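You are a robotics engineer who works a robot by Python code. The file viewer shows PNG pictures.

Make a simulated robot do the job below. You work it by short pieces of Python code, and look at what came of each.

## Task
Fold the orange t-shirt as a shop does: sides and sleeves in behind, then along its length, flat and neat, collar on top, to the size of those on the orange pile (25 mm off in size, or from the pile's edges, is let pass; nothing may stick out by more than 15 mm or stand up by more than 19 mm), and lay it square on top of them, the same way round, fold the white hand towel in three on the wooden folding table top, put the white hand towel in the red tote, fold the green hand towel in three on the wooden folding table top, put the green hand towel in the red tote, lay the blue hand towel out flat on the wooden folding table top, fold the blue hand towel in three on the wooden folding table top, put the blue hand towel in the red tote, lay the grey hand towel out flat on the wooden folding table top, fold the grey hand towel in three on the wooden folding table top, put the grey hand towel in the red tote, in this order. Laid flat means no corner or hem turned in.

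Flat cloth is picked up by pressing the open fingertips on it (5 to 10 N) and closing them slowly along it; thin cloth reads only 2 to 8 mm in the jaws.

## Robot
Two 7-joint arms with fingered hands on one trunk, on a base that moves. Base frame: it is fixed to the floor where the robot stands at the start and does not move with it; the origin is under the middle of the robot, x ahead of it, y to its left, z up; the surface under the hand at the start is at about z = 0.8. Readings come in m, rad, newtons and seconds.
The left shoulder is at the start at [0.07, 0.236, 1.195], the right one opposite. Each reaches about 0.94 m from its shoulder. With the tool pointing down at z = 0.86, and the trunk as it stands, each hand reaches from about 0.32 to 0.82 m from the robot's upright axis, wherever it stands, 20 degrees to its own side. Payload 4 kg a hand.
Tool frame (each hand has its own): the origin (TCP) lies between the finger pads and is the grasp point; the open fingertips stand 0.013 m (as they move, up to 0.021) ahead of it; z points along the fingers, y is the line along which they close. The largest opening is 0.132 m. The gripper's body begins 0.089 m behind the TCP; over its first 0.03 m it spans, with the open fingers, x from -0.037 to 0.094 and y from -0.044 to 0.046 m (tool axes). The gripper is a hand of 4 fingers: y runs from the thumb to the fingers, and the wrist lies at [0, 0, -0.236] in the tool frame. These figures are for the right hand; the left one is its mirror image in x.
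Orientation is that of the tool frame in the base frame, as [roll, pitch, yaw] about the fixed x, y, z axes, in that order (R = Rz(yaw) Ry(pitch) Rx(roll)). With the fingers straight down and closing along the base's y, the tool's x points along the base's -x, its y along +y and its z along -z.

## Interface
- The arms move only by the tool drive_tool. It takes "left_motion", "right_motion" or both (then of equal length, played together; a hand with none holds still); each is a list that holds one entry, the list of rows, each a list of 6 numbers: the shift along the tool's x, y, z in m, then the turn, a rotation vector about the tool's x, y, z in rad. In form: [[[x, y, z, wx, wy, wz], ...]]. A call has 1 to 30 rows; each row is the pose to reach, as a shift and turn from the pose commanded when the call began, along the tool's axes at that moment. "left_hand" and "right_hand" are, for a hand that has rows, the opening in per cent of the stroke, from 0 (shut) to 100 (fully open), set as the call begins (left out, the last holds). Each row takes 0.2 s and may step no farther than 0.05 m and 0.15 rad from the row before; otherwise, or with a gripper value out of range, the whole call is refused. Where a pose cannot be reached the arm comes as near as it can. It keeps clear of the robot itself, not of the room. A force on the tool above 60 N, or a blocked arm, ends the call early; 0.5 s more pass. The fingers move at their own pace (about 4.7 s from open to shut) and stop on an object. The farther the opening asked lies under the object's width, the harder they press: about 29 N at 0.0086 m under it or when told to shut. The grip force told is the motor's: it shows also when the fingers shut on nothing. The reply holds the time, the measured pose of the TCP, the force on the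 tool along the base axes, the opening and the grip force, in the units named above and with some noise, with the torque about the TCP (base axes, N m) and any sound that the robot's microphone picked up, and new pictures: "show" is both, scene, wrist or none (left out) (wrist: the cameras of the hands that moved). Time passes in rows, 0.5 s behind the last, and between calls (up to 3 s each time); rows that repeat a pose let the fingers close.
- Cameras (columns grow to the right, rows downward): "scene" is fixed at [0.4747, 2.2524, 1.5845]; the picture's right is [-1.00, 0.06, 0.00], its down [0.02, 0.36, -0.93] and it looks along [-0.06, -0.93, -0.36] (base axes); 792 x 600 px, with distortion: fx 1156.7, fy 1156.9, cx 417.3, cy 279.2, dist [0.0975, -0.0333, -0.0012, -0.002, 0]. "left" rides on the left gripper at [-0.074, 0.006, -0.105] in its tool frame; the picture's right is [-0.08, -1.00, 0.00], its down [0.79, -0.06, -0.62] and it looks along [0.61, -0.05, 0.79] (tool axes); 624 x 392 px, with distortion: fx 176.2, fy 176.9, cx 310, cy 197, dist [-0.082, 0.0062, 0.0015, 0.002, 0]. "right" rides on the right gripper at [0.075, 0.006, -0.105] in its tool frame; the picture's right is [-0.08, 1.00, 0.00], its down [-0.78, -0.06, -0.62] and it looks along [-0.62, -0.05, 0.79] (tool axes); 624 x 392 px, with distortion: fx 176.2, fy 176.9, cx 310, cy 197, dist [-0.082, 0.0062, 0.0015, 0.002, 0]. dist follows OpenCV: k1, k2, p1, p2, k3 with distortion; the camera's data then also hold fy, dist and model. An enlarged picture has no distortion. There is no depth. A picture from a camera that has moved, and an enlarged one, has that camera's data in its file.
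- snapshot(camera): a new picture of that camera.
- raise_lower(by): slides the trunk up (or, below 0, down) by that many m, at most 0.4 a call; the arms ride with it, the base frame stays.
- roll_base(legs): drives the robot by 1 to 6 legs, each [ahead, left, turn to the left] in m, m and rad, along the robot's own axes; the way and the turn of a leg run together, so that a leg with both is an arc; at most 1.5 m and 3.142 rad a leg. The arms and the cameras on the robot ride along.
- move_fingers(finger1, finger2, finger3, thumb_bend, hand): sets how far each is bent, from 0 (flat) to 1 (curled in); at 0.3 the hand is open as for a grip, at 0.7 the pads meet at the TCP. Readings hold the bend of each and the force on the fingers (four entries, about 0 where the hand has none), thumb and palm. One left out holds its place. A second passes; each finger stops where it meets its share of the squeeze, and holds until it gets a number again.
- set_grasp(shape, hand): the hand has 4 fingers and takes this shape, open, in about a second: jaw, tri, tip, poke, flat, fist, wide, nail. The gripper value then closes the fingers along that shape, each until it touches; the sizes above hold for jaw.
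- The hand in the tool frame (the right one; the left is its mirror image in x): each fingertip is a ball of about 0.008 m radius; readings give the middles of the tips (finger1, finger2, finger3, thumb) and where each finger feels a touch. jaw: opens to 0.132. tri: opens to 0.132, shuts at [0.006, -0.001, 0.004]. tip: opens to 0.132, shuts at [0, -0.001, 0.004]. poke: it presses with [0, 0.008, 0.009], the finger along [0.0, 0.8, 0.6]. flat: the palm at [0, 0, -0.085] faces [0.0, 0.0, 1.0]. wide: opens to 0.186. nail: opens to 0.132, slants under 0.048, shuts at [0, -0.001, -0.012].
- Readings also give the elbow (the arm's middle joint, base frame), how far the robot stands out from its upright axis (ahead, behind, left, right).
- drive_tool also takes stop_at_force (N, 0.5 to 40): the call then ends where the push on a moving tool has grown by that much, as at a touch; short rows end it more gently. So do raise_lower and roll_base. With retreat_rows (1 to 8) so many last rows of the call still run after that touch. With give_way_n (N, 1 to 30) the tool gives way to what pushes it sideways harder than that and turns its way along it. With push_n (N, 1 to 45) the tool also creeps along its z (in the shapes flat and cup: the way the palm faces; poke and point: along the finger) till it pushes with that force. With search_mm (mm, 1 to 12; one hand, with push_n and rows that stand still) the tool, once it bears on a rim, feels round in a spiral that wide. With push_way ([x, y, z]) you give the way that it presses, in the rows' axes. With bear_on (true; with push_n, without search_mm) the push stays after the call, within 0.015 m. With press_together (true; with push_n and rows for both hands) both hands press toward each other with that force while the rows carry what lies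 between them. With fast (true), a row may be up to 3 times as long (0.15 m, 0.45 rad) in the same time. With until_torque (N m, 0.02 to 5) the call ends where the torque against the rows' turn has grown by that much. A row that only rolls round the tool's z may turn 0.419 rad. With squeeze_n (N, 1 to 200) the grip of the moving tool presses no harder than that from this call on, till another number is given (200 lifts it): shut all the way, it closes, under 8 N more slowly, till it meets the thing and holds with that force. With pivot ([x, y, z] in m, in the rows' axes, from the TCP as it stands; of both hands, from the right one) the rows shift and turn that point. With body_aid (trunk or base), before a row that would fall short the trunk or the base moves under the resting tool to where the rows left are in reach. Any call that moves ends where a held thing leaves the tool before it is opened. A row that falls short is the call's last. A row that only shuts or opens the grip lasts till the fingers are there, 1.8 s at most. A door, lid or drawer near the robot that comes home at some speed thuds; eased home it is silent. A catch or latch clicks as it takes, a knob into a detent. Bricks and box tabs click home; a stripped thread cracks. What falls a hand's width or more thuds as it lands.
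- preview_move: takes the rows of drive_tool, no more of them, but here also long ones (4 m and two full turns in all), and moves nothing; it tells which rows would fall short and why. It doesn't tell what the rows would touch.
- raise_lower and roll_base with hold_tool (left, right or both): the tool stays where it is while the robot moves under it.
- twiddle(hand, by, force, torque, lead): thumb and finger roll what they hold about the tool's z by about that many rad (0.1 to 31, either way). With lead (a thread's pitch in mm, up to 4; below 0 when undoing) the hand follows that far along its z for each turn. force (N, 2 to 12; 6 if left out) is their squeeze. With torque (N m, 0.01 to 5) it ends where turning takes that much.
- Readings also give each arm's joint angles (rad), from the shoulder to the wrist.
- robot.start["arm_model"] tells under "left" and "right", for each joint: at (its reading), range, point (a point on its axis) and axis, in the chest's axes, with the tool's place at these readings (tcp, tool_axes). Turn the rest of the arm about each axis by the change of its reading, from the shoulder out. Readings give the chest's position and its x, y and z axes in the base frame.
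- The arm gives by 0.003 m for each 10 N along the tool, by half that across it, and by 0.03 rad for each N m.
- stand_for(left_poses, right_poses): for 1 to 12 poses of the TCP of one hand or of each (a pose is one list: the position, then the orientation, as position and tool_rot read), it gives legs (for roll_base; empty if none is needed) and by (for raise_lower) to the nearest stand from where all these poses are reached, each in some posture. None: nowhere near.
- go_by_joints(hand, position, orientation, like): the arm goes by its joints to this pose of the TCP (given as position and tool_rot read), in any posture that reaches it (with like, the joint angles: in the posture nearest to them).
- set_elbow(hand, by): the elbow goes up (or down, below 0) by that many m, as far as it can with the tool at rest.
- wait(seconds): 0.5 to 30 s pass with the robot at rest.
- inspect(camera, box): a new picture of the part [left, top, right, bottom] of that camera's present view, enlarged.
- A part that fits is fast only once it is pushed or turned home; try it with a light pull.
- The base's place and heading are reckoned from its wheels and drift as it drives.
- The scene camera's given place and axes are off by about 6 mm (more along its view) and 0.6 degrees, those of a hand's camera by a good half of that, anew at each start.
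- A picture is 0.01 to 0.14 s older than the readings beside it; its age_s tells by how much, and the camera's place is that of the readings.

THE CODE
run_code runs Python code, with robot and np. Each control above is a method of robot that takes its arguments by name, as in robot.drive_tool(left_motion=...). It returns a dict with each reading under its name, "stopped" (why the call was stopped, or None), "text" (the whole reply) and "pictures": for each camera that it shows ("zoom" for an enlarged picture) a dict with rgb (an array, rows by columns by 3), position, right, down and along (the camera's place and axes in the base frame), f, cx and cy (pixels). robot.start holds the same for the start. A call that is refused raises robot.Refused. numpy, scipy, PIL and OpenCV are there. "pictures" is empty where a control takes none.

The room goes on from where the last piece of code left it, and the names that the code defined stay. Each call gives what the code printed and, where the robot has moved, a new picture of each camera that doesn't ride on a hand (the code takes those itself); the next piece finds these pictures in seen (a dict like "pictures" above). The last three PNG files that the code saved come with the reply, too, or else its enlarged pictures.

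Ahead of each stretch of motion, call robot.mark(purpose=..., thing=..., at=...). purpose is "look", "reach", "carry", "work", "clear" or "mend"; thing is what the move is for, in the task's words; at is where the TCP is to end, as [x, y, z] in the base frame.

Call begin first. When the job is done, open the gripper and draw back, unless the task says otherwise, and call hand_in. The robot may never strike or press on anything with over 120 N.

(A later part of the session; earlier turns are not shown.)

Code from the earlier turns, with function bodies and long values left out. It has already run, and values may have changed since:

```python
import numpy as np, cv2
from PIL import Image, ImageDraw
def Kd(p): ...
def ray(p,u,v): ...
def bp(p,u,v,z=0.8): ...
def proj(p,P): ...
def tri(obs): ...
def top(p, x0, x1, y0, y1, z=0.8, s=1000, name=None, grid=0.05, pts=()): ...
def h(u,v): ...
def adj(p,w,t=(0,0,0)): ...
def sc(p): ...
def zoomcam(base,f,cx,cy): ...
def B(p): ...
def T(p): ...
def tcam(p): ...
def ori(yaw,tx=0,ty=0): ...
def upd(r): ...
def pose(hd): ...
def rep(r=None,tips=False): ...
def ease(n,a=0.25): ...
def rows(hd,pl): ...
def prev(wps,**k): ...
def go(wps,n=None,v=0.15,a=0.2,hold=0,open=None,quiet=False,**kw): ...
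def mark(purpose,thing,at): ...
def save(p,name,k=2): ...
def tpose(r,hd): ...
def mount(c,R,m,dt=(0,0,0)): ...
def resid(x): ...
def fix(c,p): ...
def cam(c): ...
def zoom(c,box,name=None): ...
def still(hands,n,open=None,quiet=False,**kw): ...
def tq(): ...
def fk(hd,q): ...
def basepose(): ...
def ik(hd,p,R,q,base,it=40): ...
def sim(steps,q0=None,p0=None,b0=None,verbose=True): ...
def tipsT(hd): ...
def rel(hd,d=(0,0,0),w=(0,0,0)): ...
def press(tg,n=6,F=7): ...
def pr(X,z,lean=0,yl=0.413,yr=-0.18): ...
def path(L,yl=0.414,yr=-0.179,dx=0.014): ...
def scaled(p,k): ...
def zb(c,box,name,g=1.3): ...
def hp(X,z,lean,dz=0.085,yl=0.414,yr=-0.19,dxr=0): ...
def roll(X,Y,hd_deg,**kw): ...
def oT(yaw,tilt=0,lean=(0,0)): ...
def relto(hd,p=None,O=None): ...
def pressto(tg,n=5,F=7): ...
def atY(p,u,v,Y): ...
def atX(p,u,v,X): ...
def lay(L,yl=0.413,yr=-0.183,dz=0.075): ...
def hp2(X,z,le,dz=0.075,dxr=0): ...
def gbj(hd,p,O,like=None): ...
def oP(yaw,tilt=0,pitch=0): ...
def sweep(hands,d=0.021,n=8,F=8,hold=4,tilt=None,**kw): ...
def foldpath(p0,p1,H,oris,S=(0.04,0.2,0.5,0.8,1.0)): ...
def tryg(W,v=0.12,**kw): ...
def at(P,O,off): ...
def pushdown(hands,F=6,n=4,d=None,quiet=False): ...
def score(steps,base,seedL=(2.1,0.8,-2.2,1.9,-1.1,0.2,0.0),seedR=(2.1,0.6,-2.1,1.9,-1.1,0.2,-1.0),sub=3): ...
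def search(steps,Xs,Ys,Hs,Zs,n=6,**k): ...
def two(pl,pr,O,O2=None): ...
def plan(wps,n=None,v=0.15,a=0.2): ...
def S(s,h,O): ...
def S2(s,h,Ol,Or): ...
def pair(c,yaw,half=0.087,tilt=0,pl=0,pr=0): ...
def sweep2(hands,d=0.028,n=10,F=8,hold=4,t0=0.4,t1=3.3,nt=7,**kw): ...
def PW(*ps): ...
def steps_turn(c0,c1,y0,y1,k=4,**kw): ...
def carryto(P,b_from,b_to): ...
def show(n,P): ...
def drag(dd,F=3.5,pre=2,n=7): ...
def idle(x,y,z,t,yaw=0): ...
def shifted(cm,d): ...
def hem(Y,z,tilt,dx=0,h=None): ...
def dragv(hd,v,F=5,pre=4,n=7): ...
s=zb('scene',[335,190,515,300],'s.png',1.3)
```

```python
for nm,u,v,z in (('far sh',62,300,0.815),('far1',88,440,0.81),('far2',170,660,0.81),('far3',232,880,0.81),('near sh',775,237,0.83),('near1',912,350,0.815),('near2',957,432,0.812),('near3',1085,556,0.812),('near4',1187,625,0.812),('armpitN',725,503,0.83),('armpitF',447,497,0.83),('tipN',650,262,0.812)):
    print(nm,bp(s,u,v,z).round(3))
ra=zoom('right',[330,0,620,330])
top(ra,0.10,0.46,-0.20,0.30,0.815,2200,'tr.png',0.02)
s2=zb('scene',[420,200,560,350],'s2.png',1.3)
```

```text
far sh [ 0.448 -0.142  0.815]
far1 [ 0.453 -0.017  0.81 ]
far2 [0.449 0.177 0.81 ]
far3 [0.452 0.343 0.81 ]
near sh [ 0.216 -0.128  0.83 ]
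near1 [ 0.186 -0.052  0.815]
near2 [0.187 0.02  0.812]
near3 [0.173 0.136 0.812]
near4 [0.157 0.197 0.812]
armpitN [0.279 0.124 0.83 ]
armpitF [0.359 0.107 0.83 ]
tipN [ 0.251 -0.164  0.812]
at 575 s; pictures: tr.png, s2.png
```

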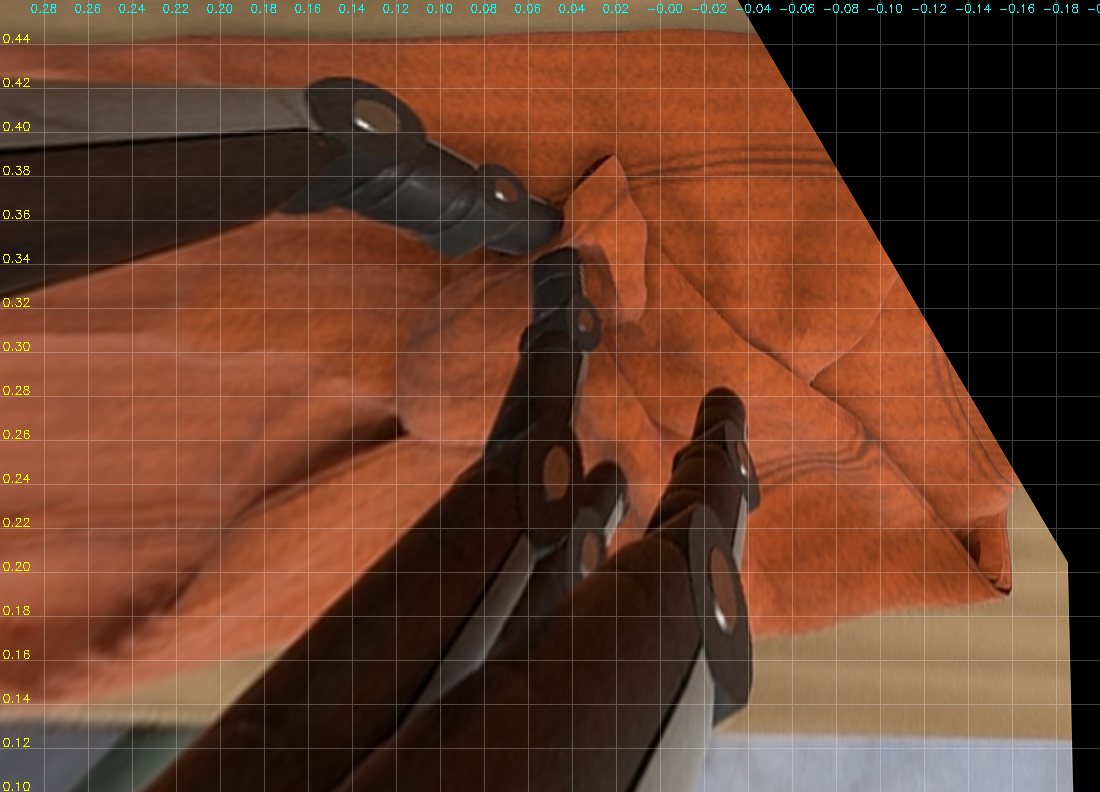

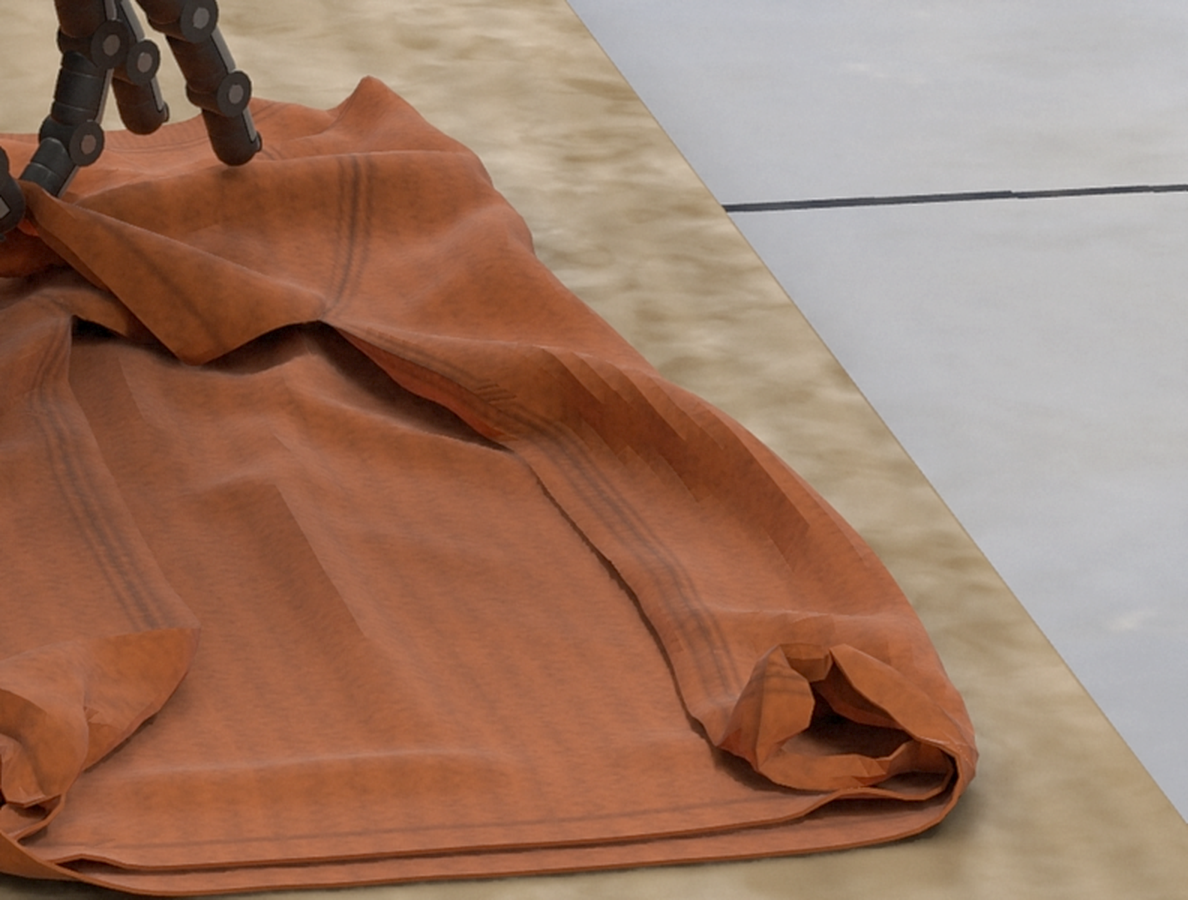

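```python
mark('mend','orange t-shirt',(0.395,0.055,0.826))
tryg({'right':[((0.372,0.04,0.827),oP(123,-6))]},n=3,quiet=True)
go({'right':[((0.385,0.048,0.825),oP(123,-2)),((0.402,0.058,0.825),oP(123,2))]},n=6,open=24,quiet=True)
mark('mend','orange t-shirt',(0.20,0.16,0.95))
tryg({'right':[((0.39,0.06,0.88),oP(115,0)),((0.29,0.10,0.95),oP(70,0)),((0.20,0.16,0.96),oP(20,0))],'left':[((0.51,0.18,0.96),oP(0)),((0.49,0.18,0.96),oP(10)),((0.46,0.17,0.96),oP(25))]},v=0.2,a=0.5)
s=zb('scene',[335,190,565,360],'s.png',1.3)
top(zoom('left',[60,60,620,330]),0.10,0.50,-0.20,0.56,0.81,1600,'tl.png',0.02);top(zoom('right',[0,40,600,330]),0.10,0.50,-0.20,0.56,0.81,1600,'tr.png',0.02)
Image.fromarray(np.vstack([np.array(Image.open('tl.png')),np.array(Image.open('tr.png'))])).save('tt.png')
s2=zb('scene',[335,200,505,290],'s2.png',1.3);s=zb('scene',[335,190,565,360],'s.png',1.3)
```

```text
t 583.2 stopped None base [-0.0934, 0.2649, -0.676] chest z 1.2482
  left [0.46   0.1698 0.9599] z [-0. -0. -1.] y [-0.42  0.91  0.  ] F [0.  0.2 1. ] w 0.0337 g 0.0 ff [0.1, 0.0, 0.0, 0.1, 0.0, 0.0] q [ 2.03  0.97 -2.07  2.1  -1.35  0.16 -0.85] elb [0.48 0.45 1.33]
  right [0.2007 0.1599 0.9601] z [ 0.   -0.01 -1.  ] y [-0.34  0.94 -0.01] F [ 0.1 -0.  -0.3] w 0.0321 g 0.1 ff [0.1, 0.0, 0.1, 0.0, 0.0, 0.1] q [ 1.95 -0.19 -1.72  2.08 -1.2   0.22  1.16] elb [ 0.11 -0.09  1.37]
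at 583 s; pictures: scene, tt.png, s2.png, s.png
```

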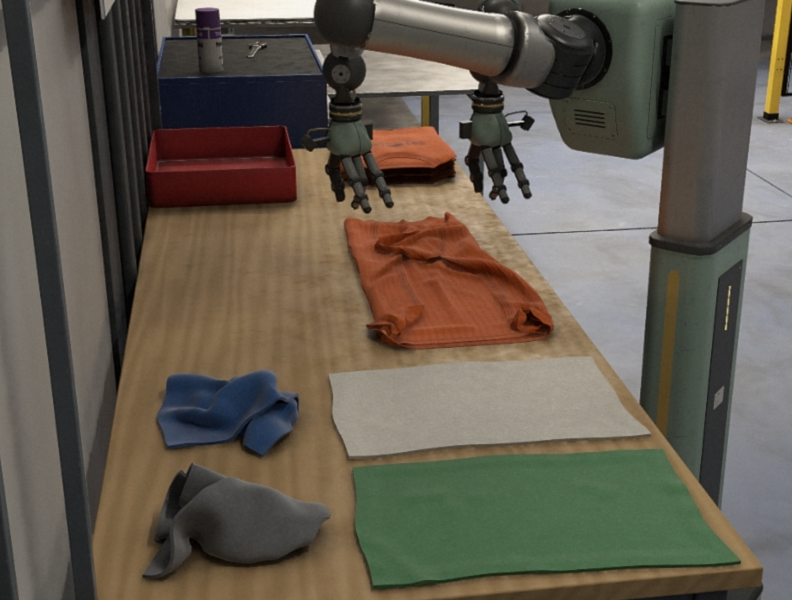

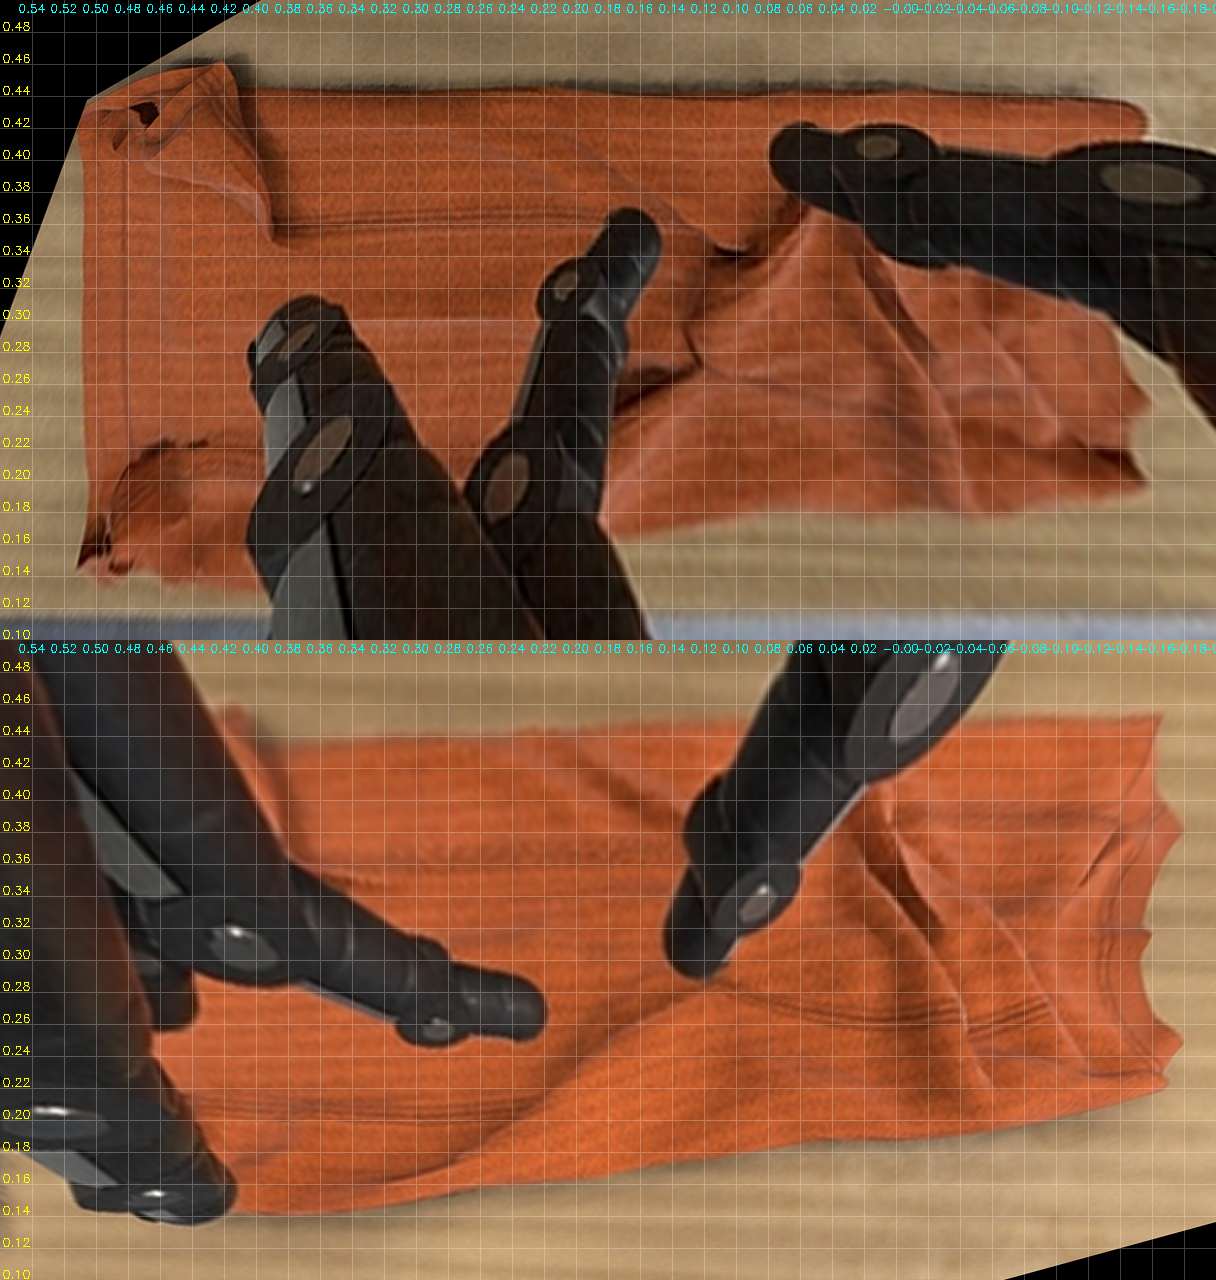

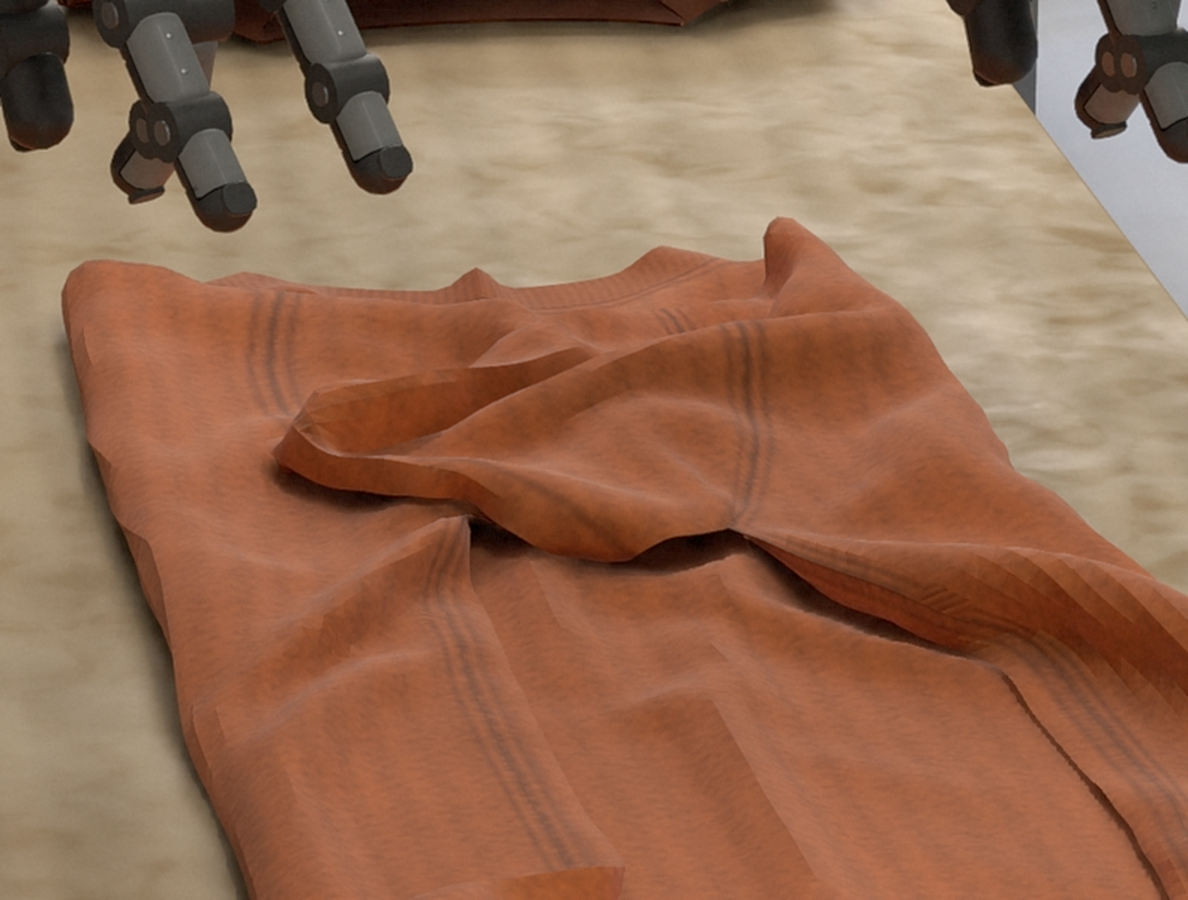

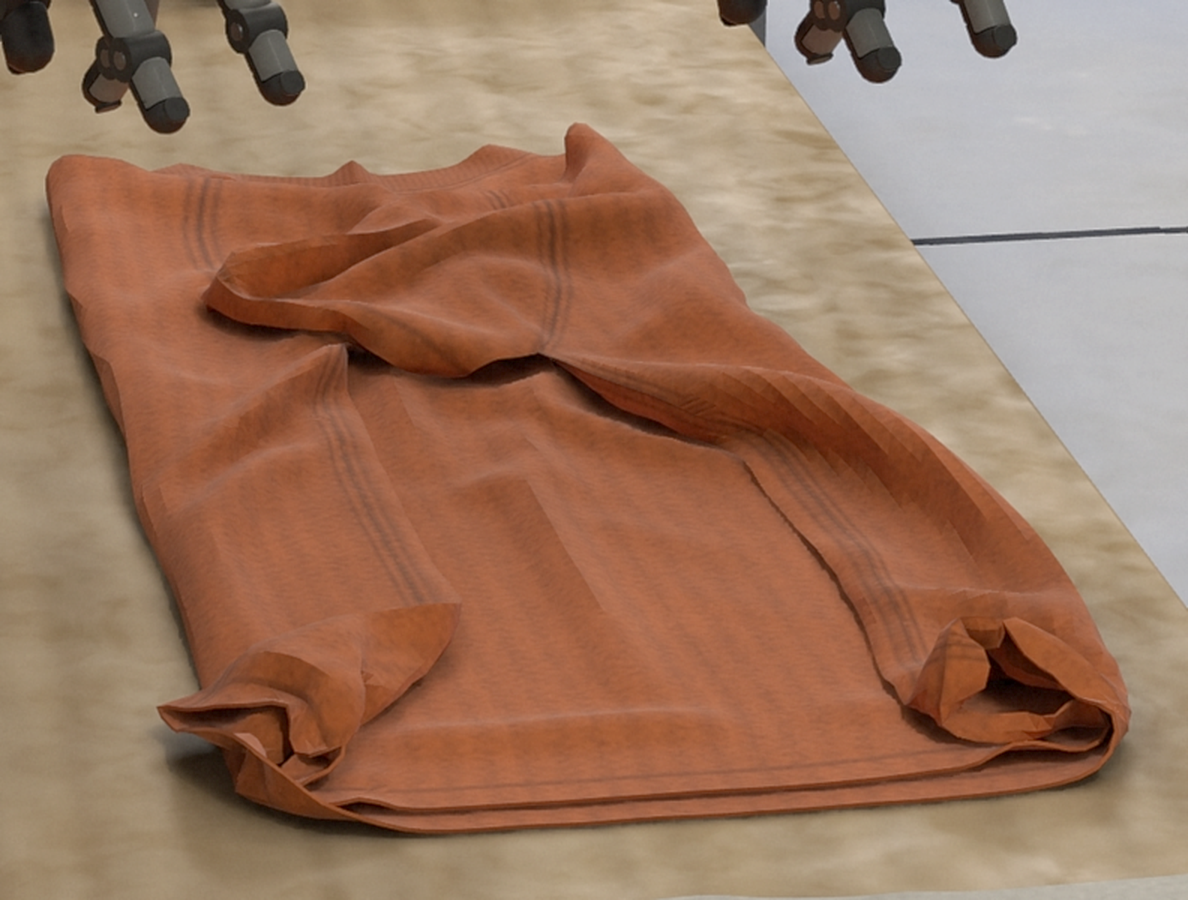

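```python
mark('mend','orange t-shirt',(0.46,0.45,0.96))
b=basepose();roll(b[0],b[1]+0.29,b[2])
l=zb('left',None,'l.png',1.1);r=zb('right',None,'r.png',1.1)
```

```text
t 585.7 stopped None base [-0.1201, 0.5676, -0.685] chest z 1.2481
  left [0.4614 0.4698 0.9601] z [-0. -0. -1.] y [-0.42  0.91  0.  ] F [0.1 0.2 1.1] w 0.0337 g 0.0 ff [0.0, 0.0, 0.0, 0.1, 0.0, 0.1] q [ 2.03  0.97 -2.07  2.1  -1.35  0.16 -0.86] elb [0.48 0.75 1.33]
  right [0.2019 0.4599 0.9603] z [ 0.   -0.01 -1.  ] y [-0.34  0.94 -0.01] F [ 0.2  0.2 -0.1] w 0.0321 g 0.0 ff [0.1, 0.1, 0.1, 0.0, 0.0, 0.0] q [ 1.95 -0.19 -1.72  2.08 -1.2   0.22  1.16] elb [0.11 0.21 1.37]
base now [ -0.068   0.576 -44.498   1.248]
at 586 s; pictures: scene, l.png, r.png
```

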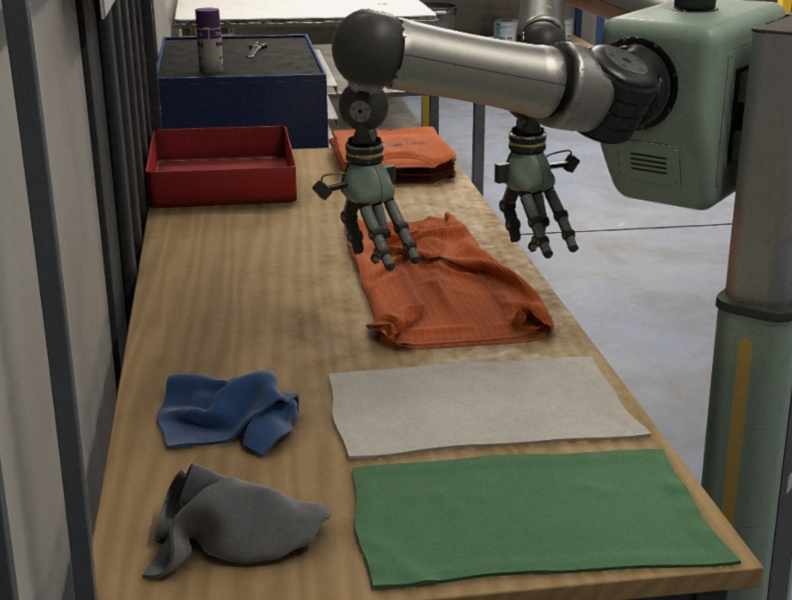

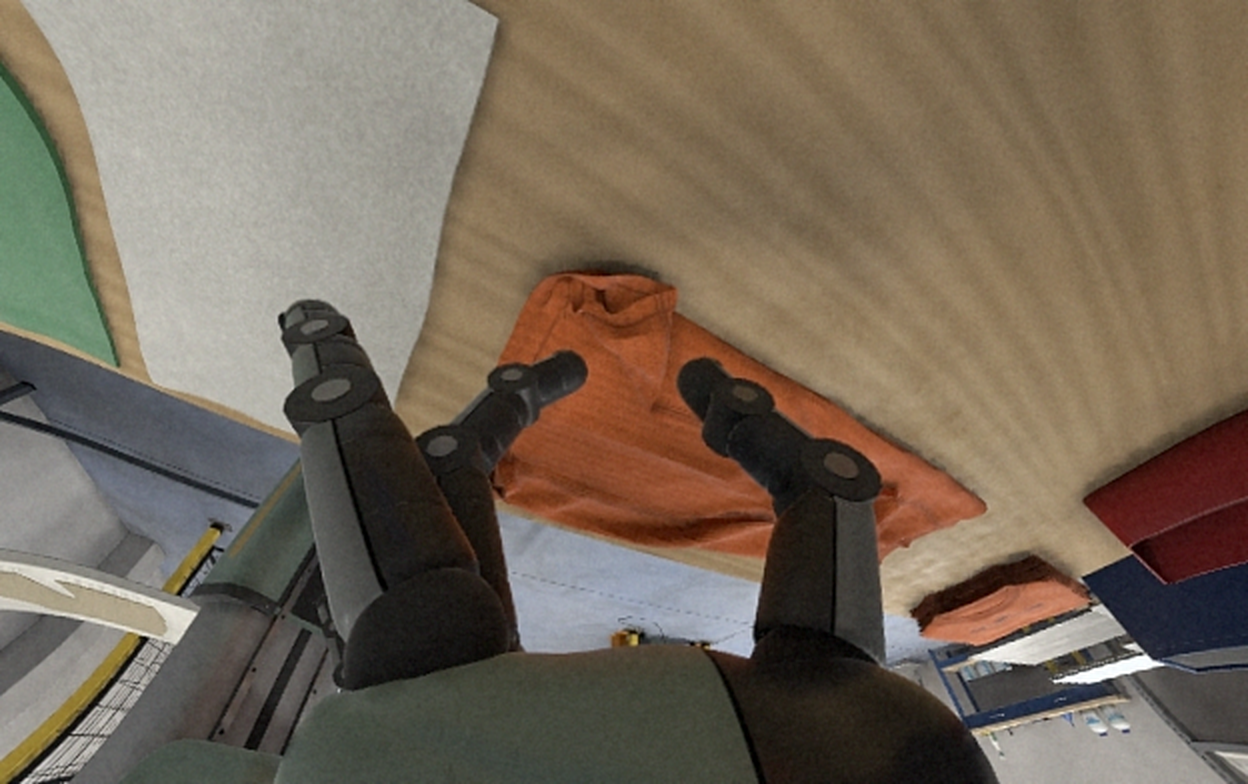

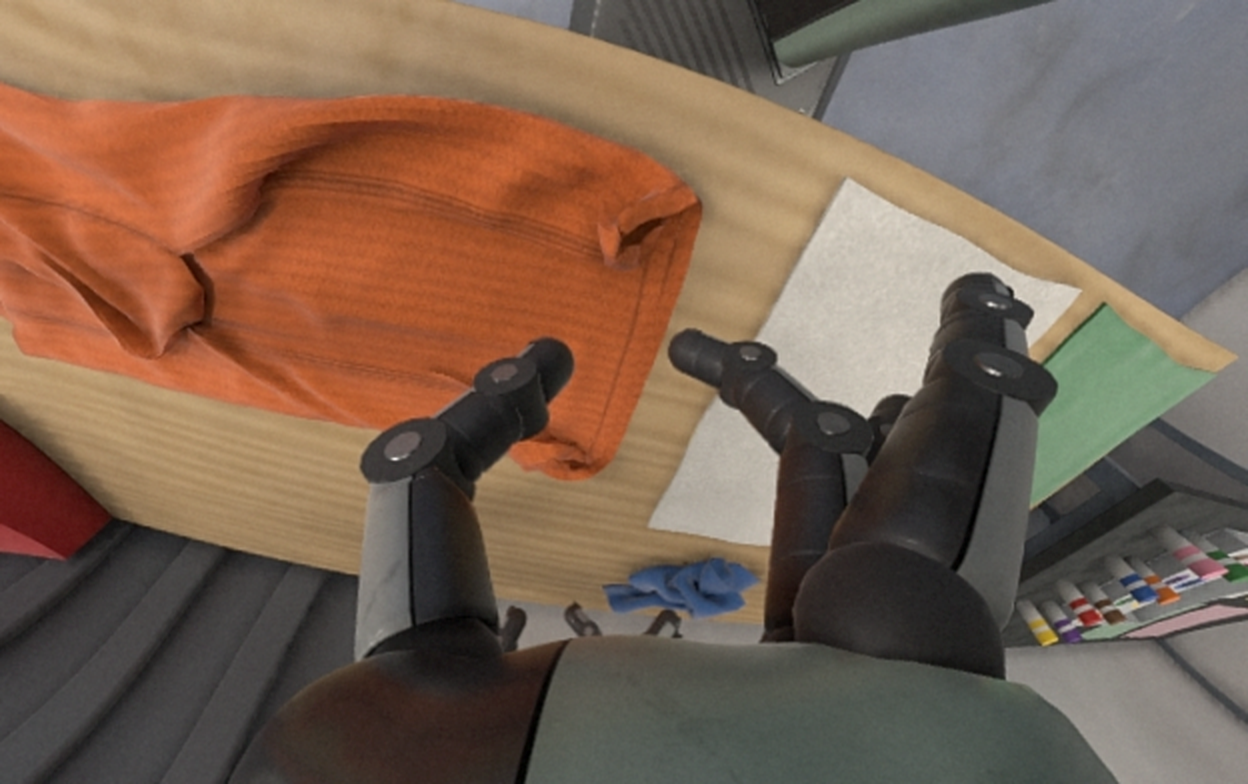

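```python
l=zb('left',[255,120,365,215],'l.png',1.1);r=zb('right',[270,75,365,150],'r.png',1.1);s=zb('scene',[355,285,565,360],'s.png',1.3)
```

```text
at 586 s; pictures: l.png, r.png, s.png
```

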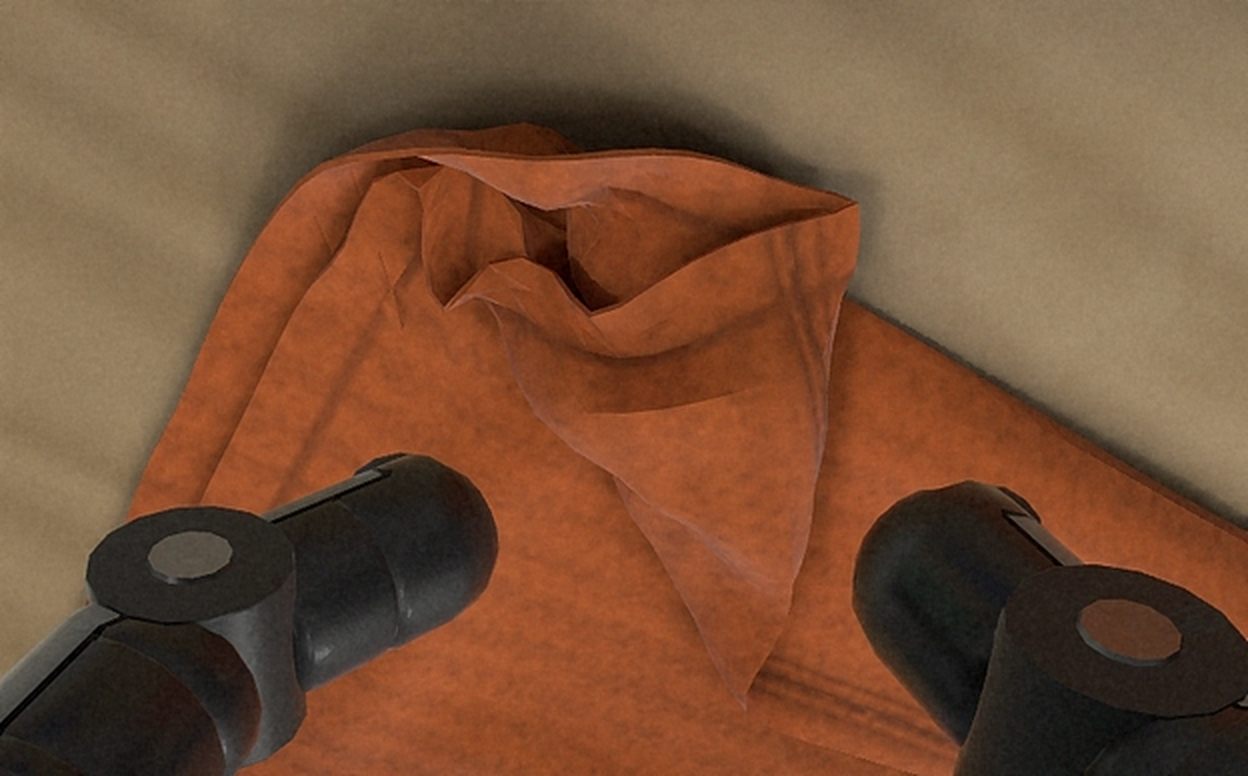

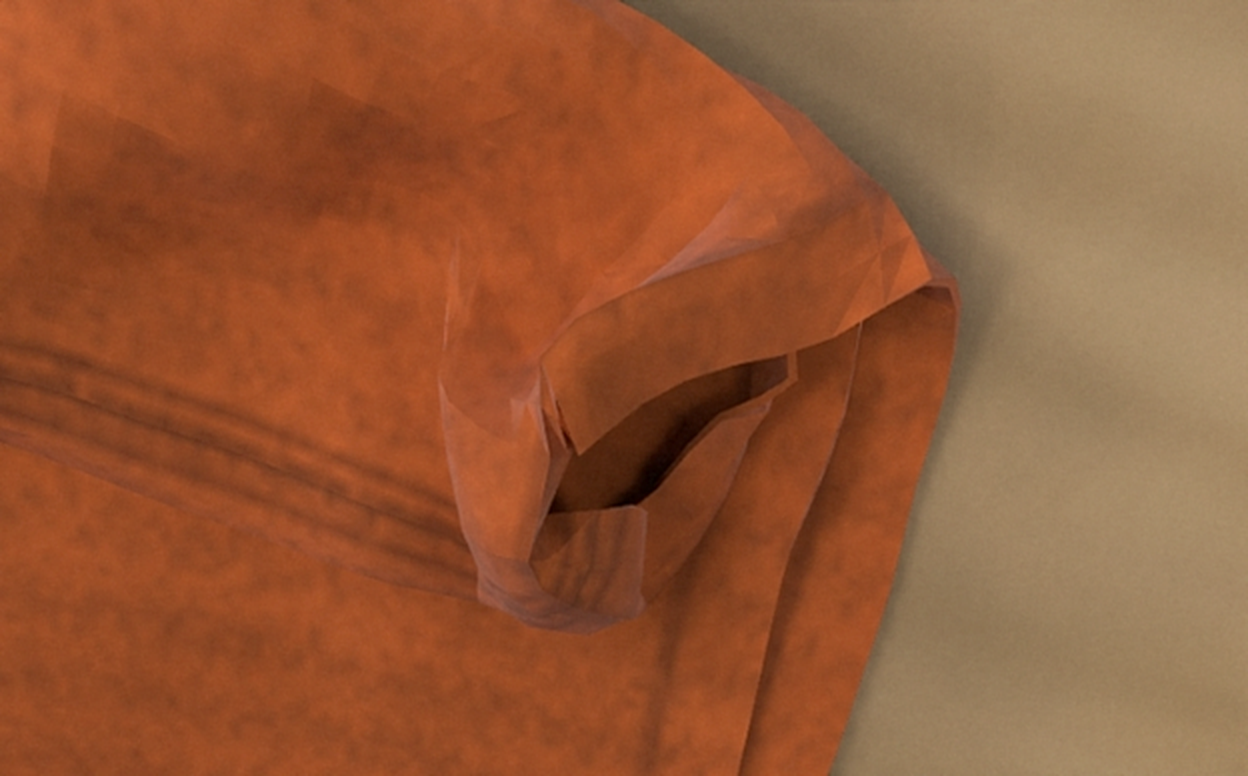

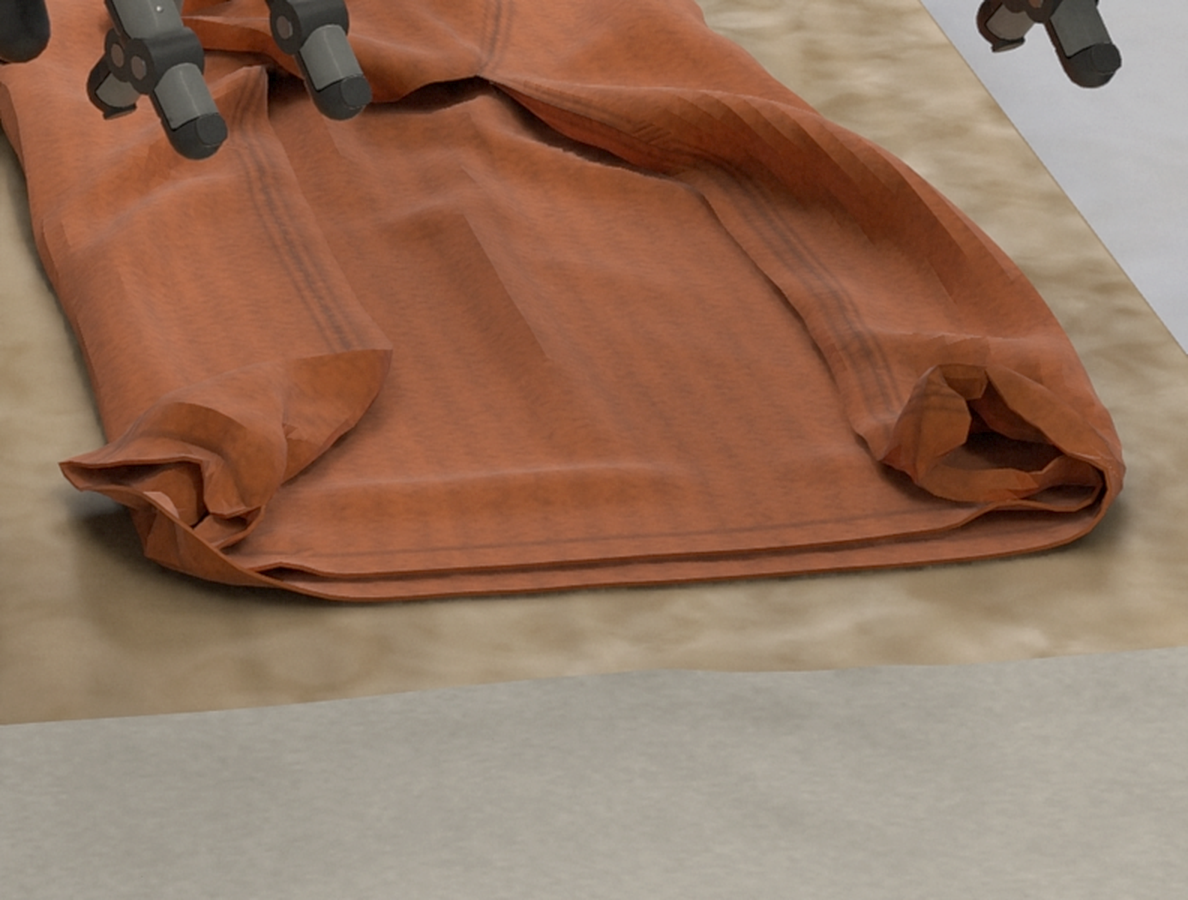

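```python
import time
l=zb('left',None,'l.png');r_=zb('right',None,'r.png');s=zb('scene',[335,190,565,360],'s.png')
print(pose('left')[0],pose('right')[0],basepose())
```

```text
[0.46141858 0.46975009 0.9601    ] [0.20192435 0.45985271 0.9603    ] [ -0.06765985   0.57620822 -44.49760897   1.2481    ]
at 586 s; pictures: l.png, r.png, s.png
```

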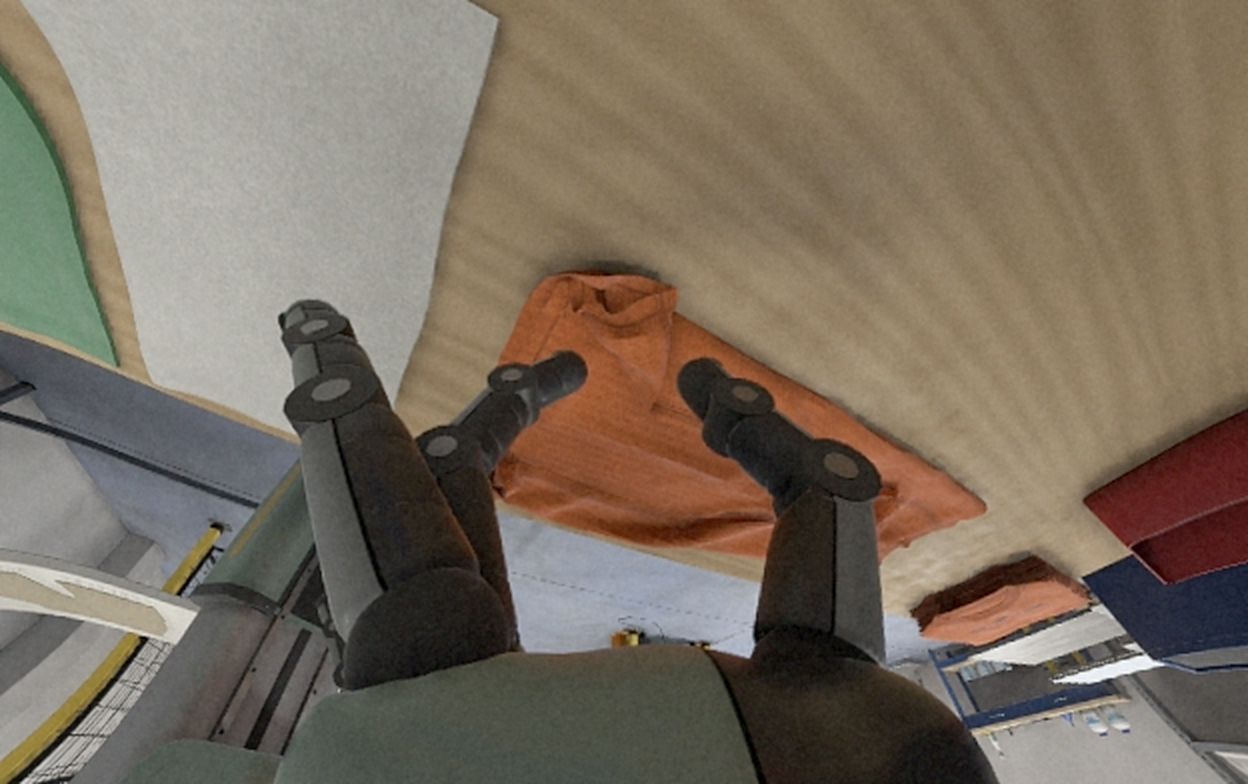

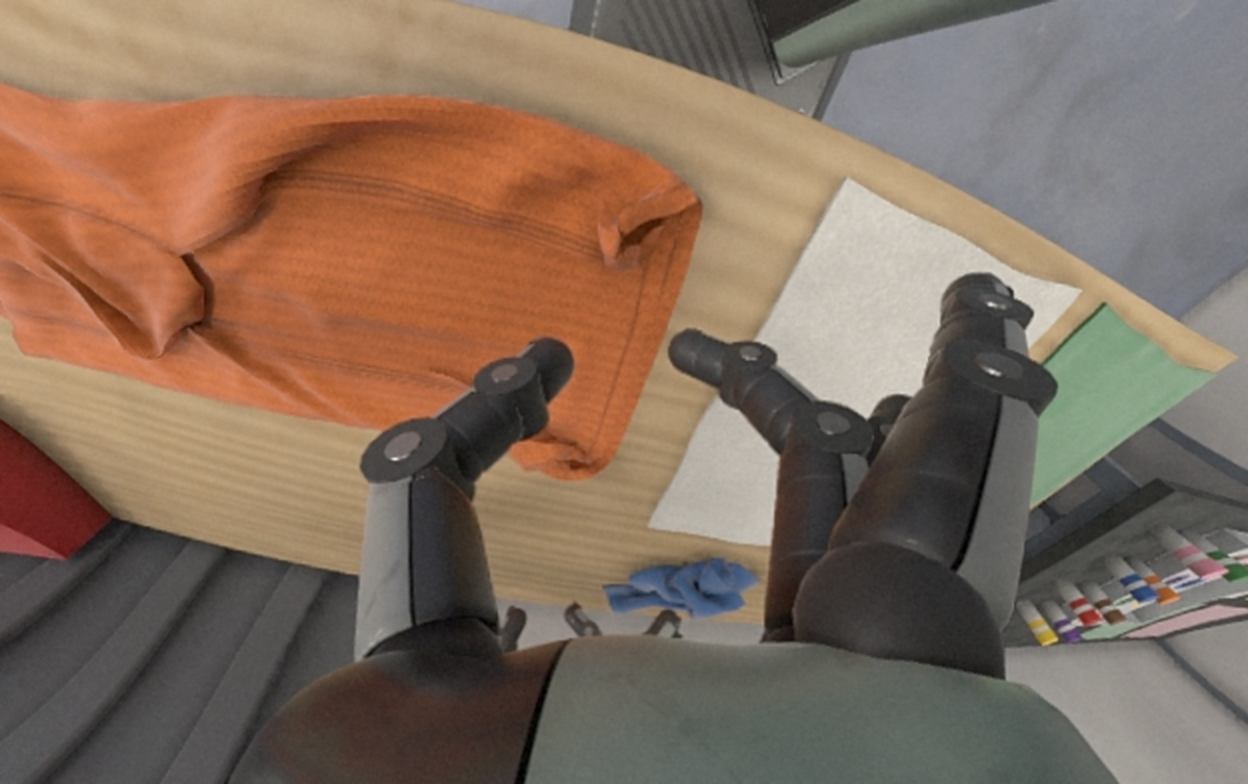

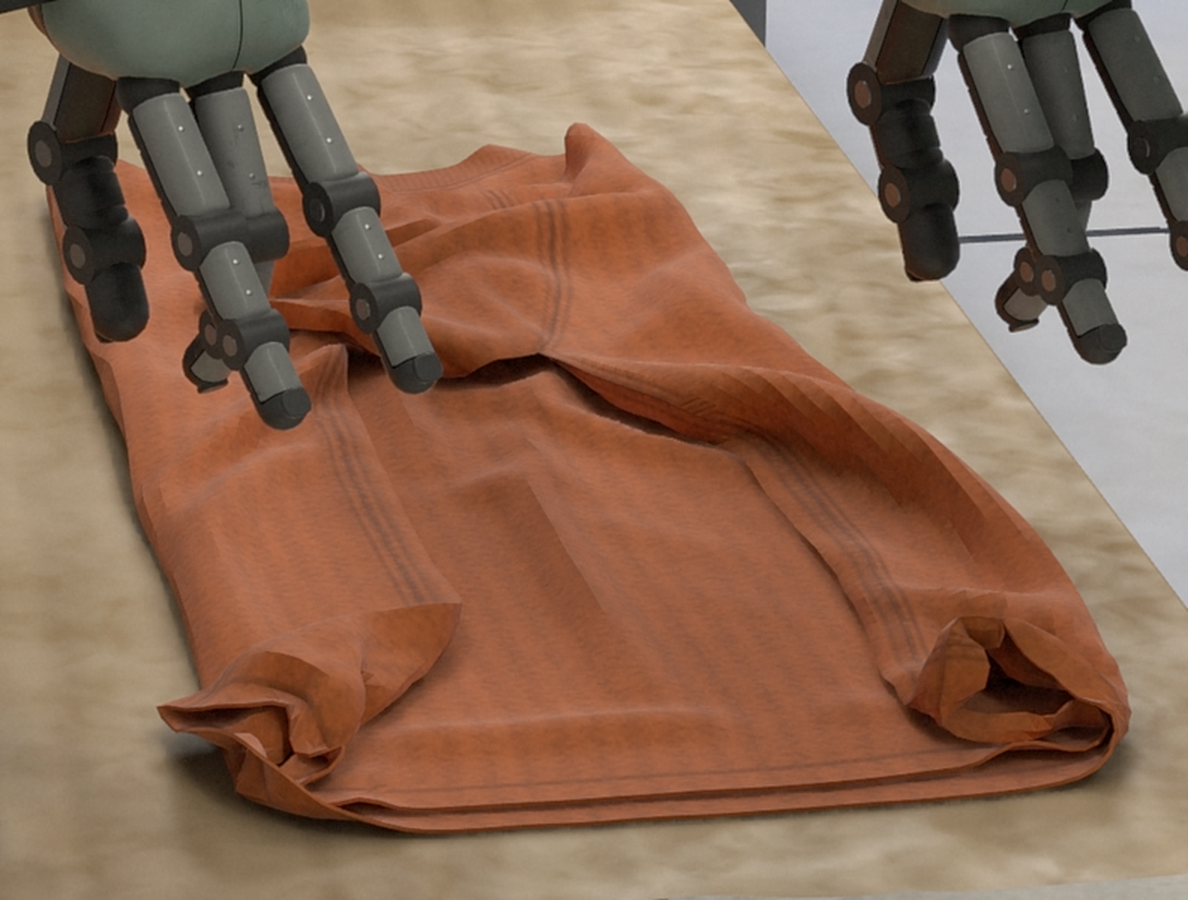

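```python
l=zb('left',[255,115,365,215],'l.png',1.5);r_=zb('right',[225,180,325,250],'r.png',1.5);s=zb('scene',[355,285,445,355],'s.png',1.5)
print(l['rgb'].shape,r_['rgb'].shape,s['rgb'].shape)
```

```text
(776, 1248, 3) (776, 1248, 3) (900, 1188, 3)
at 586 s; pictures: l.png, r.png, s.png
```

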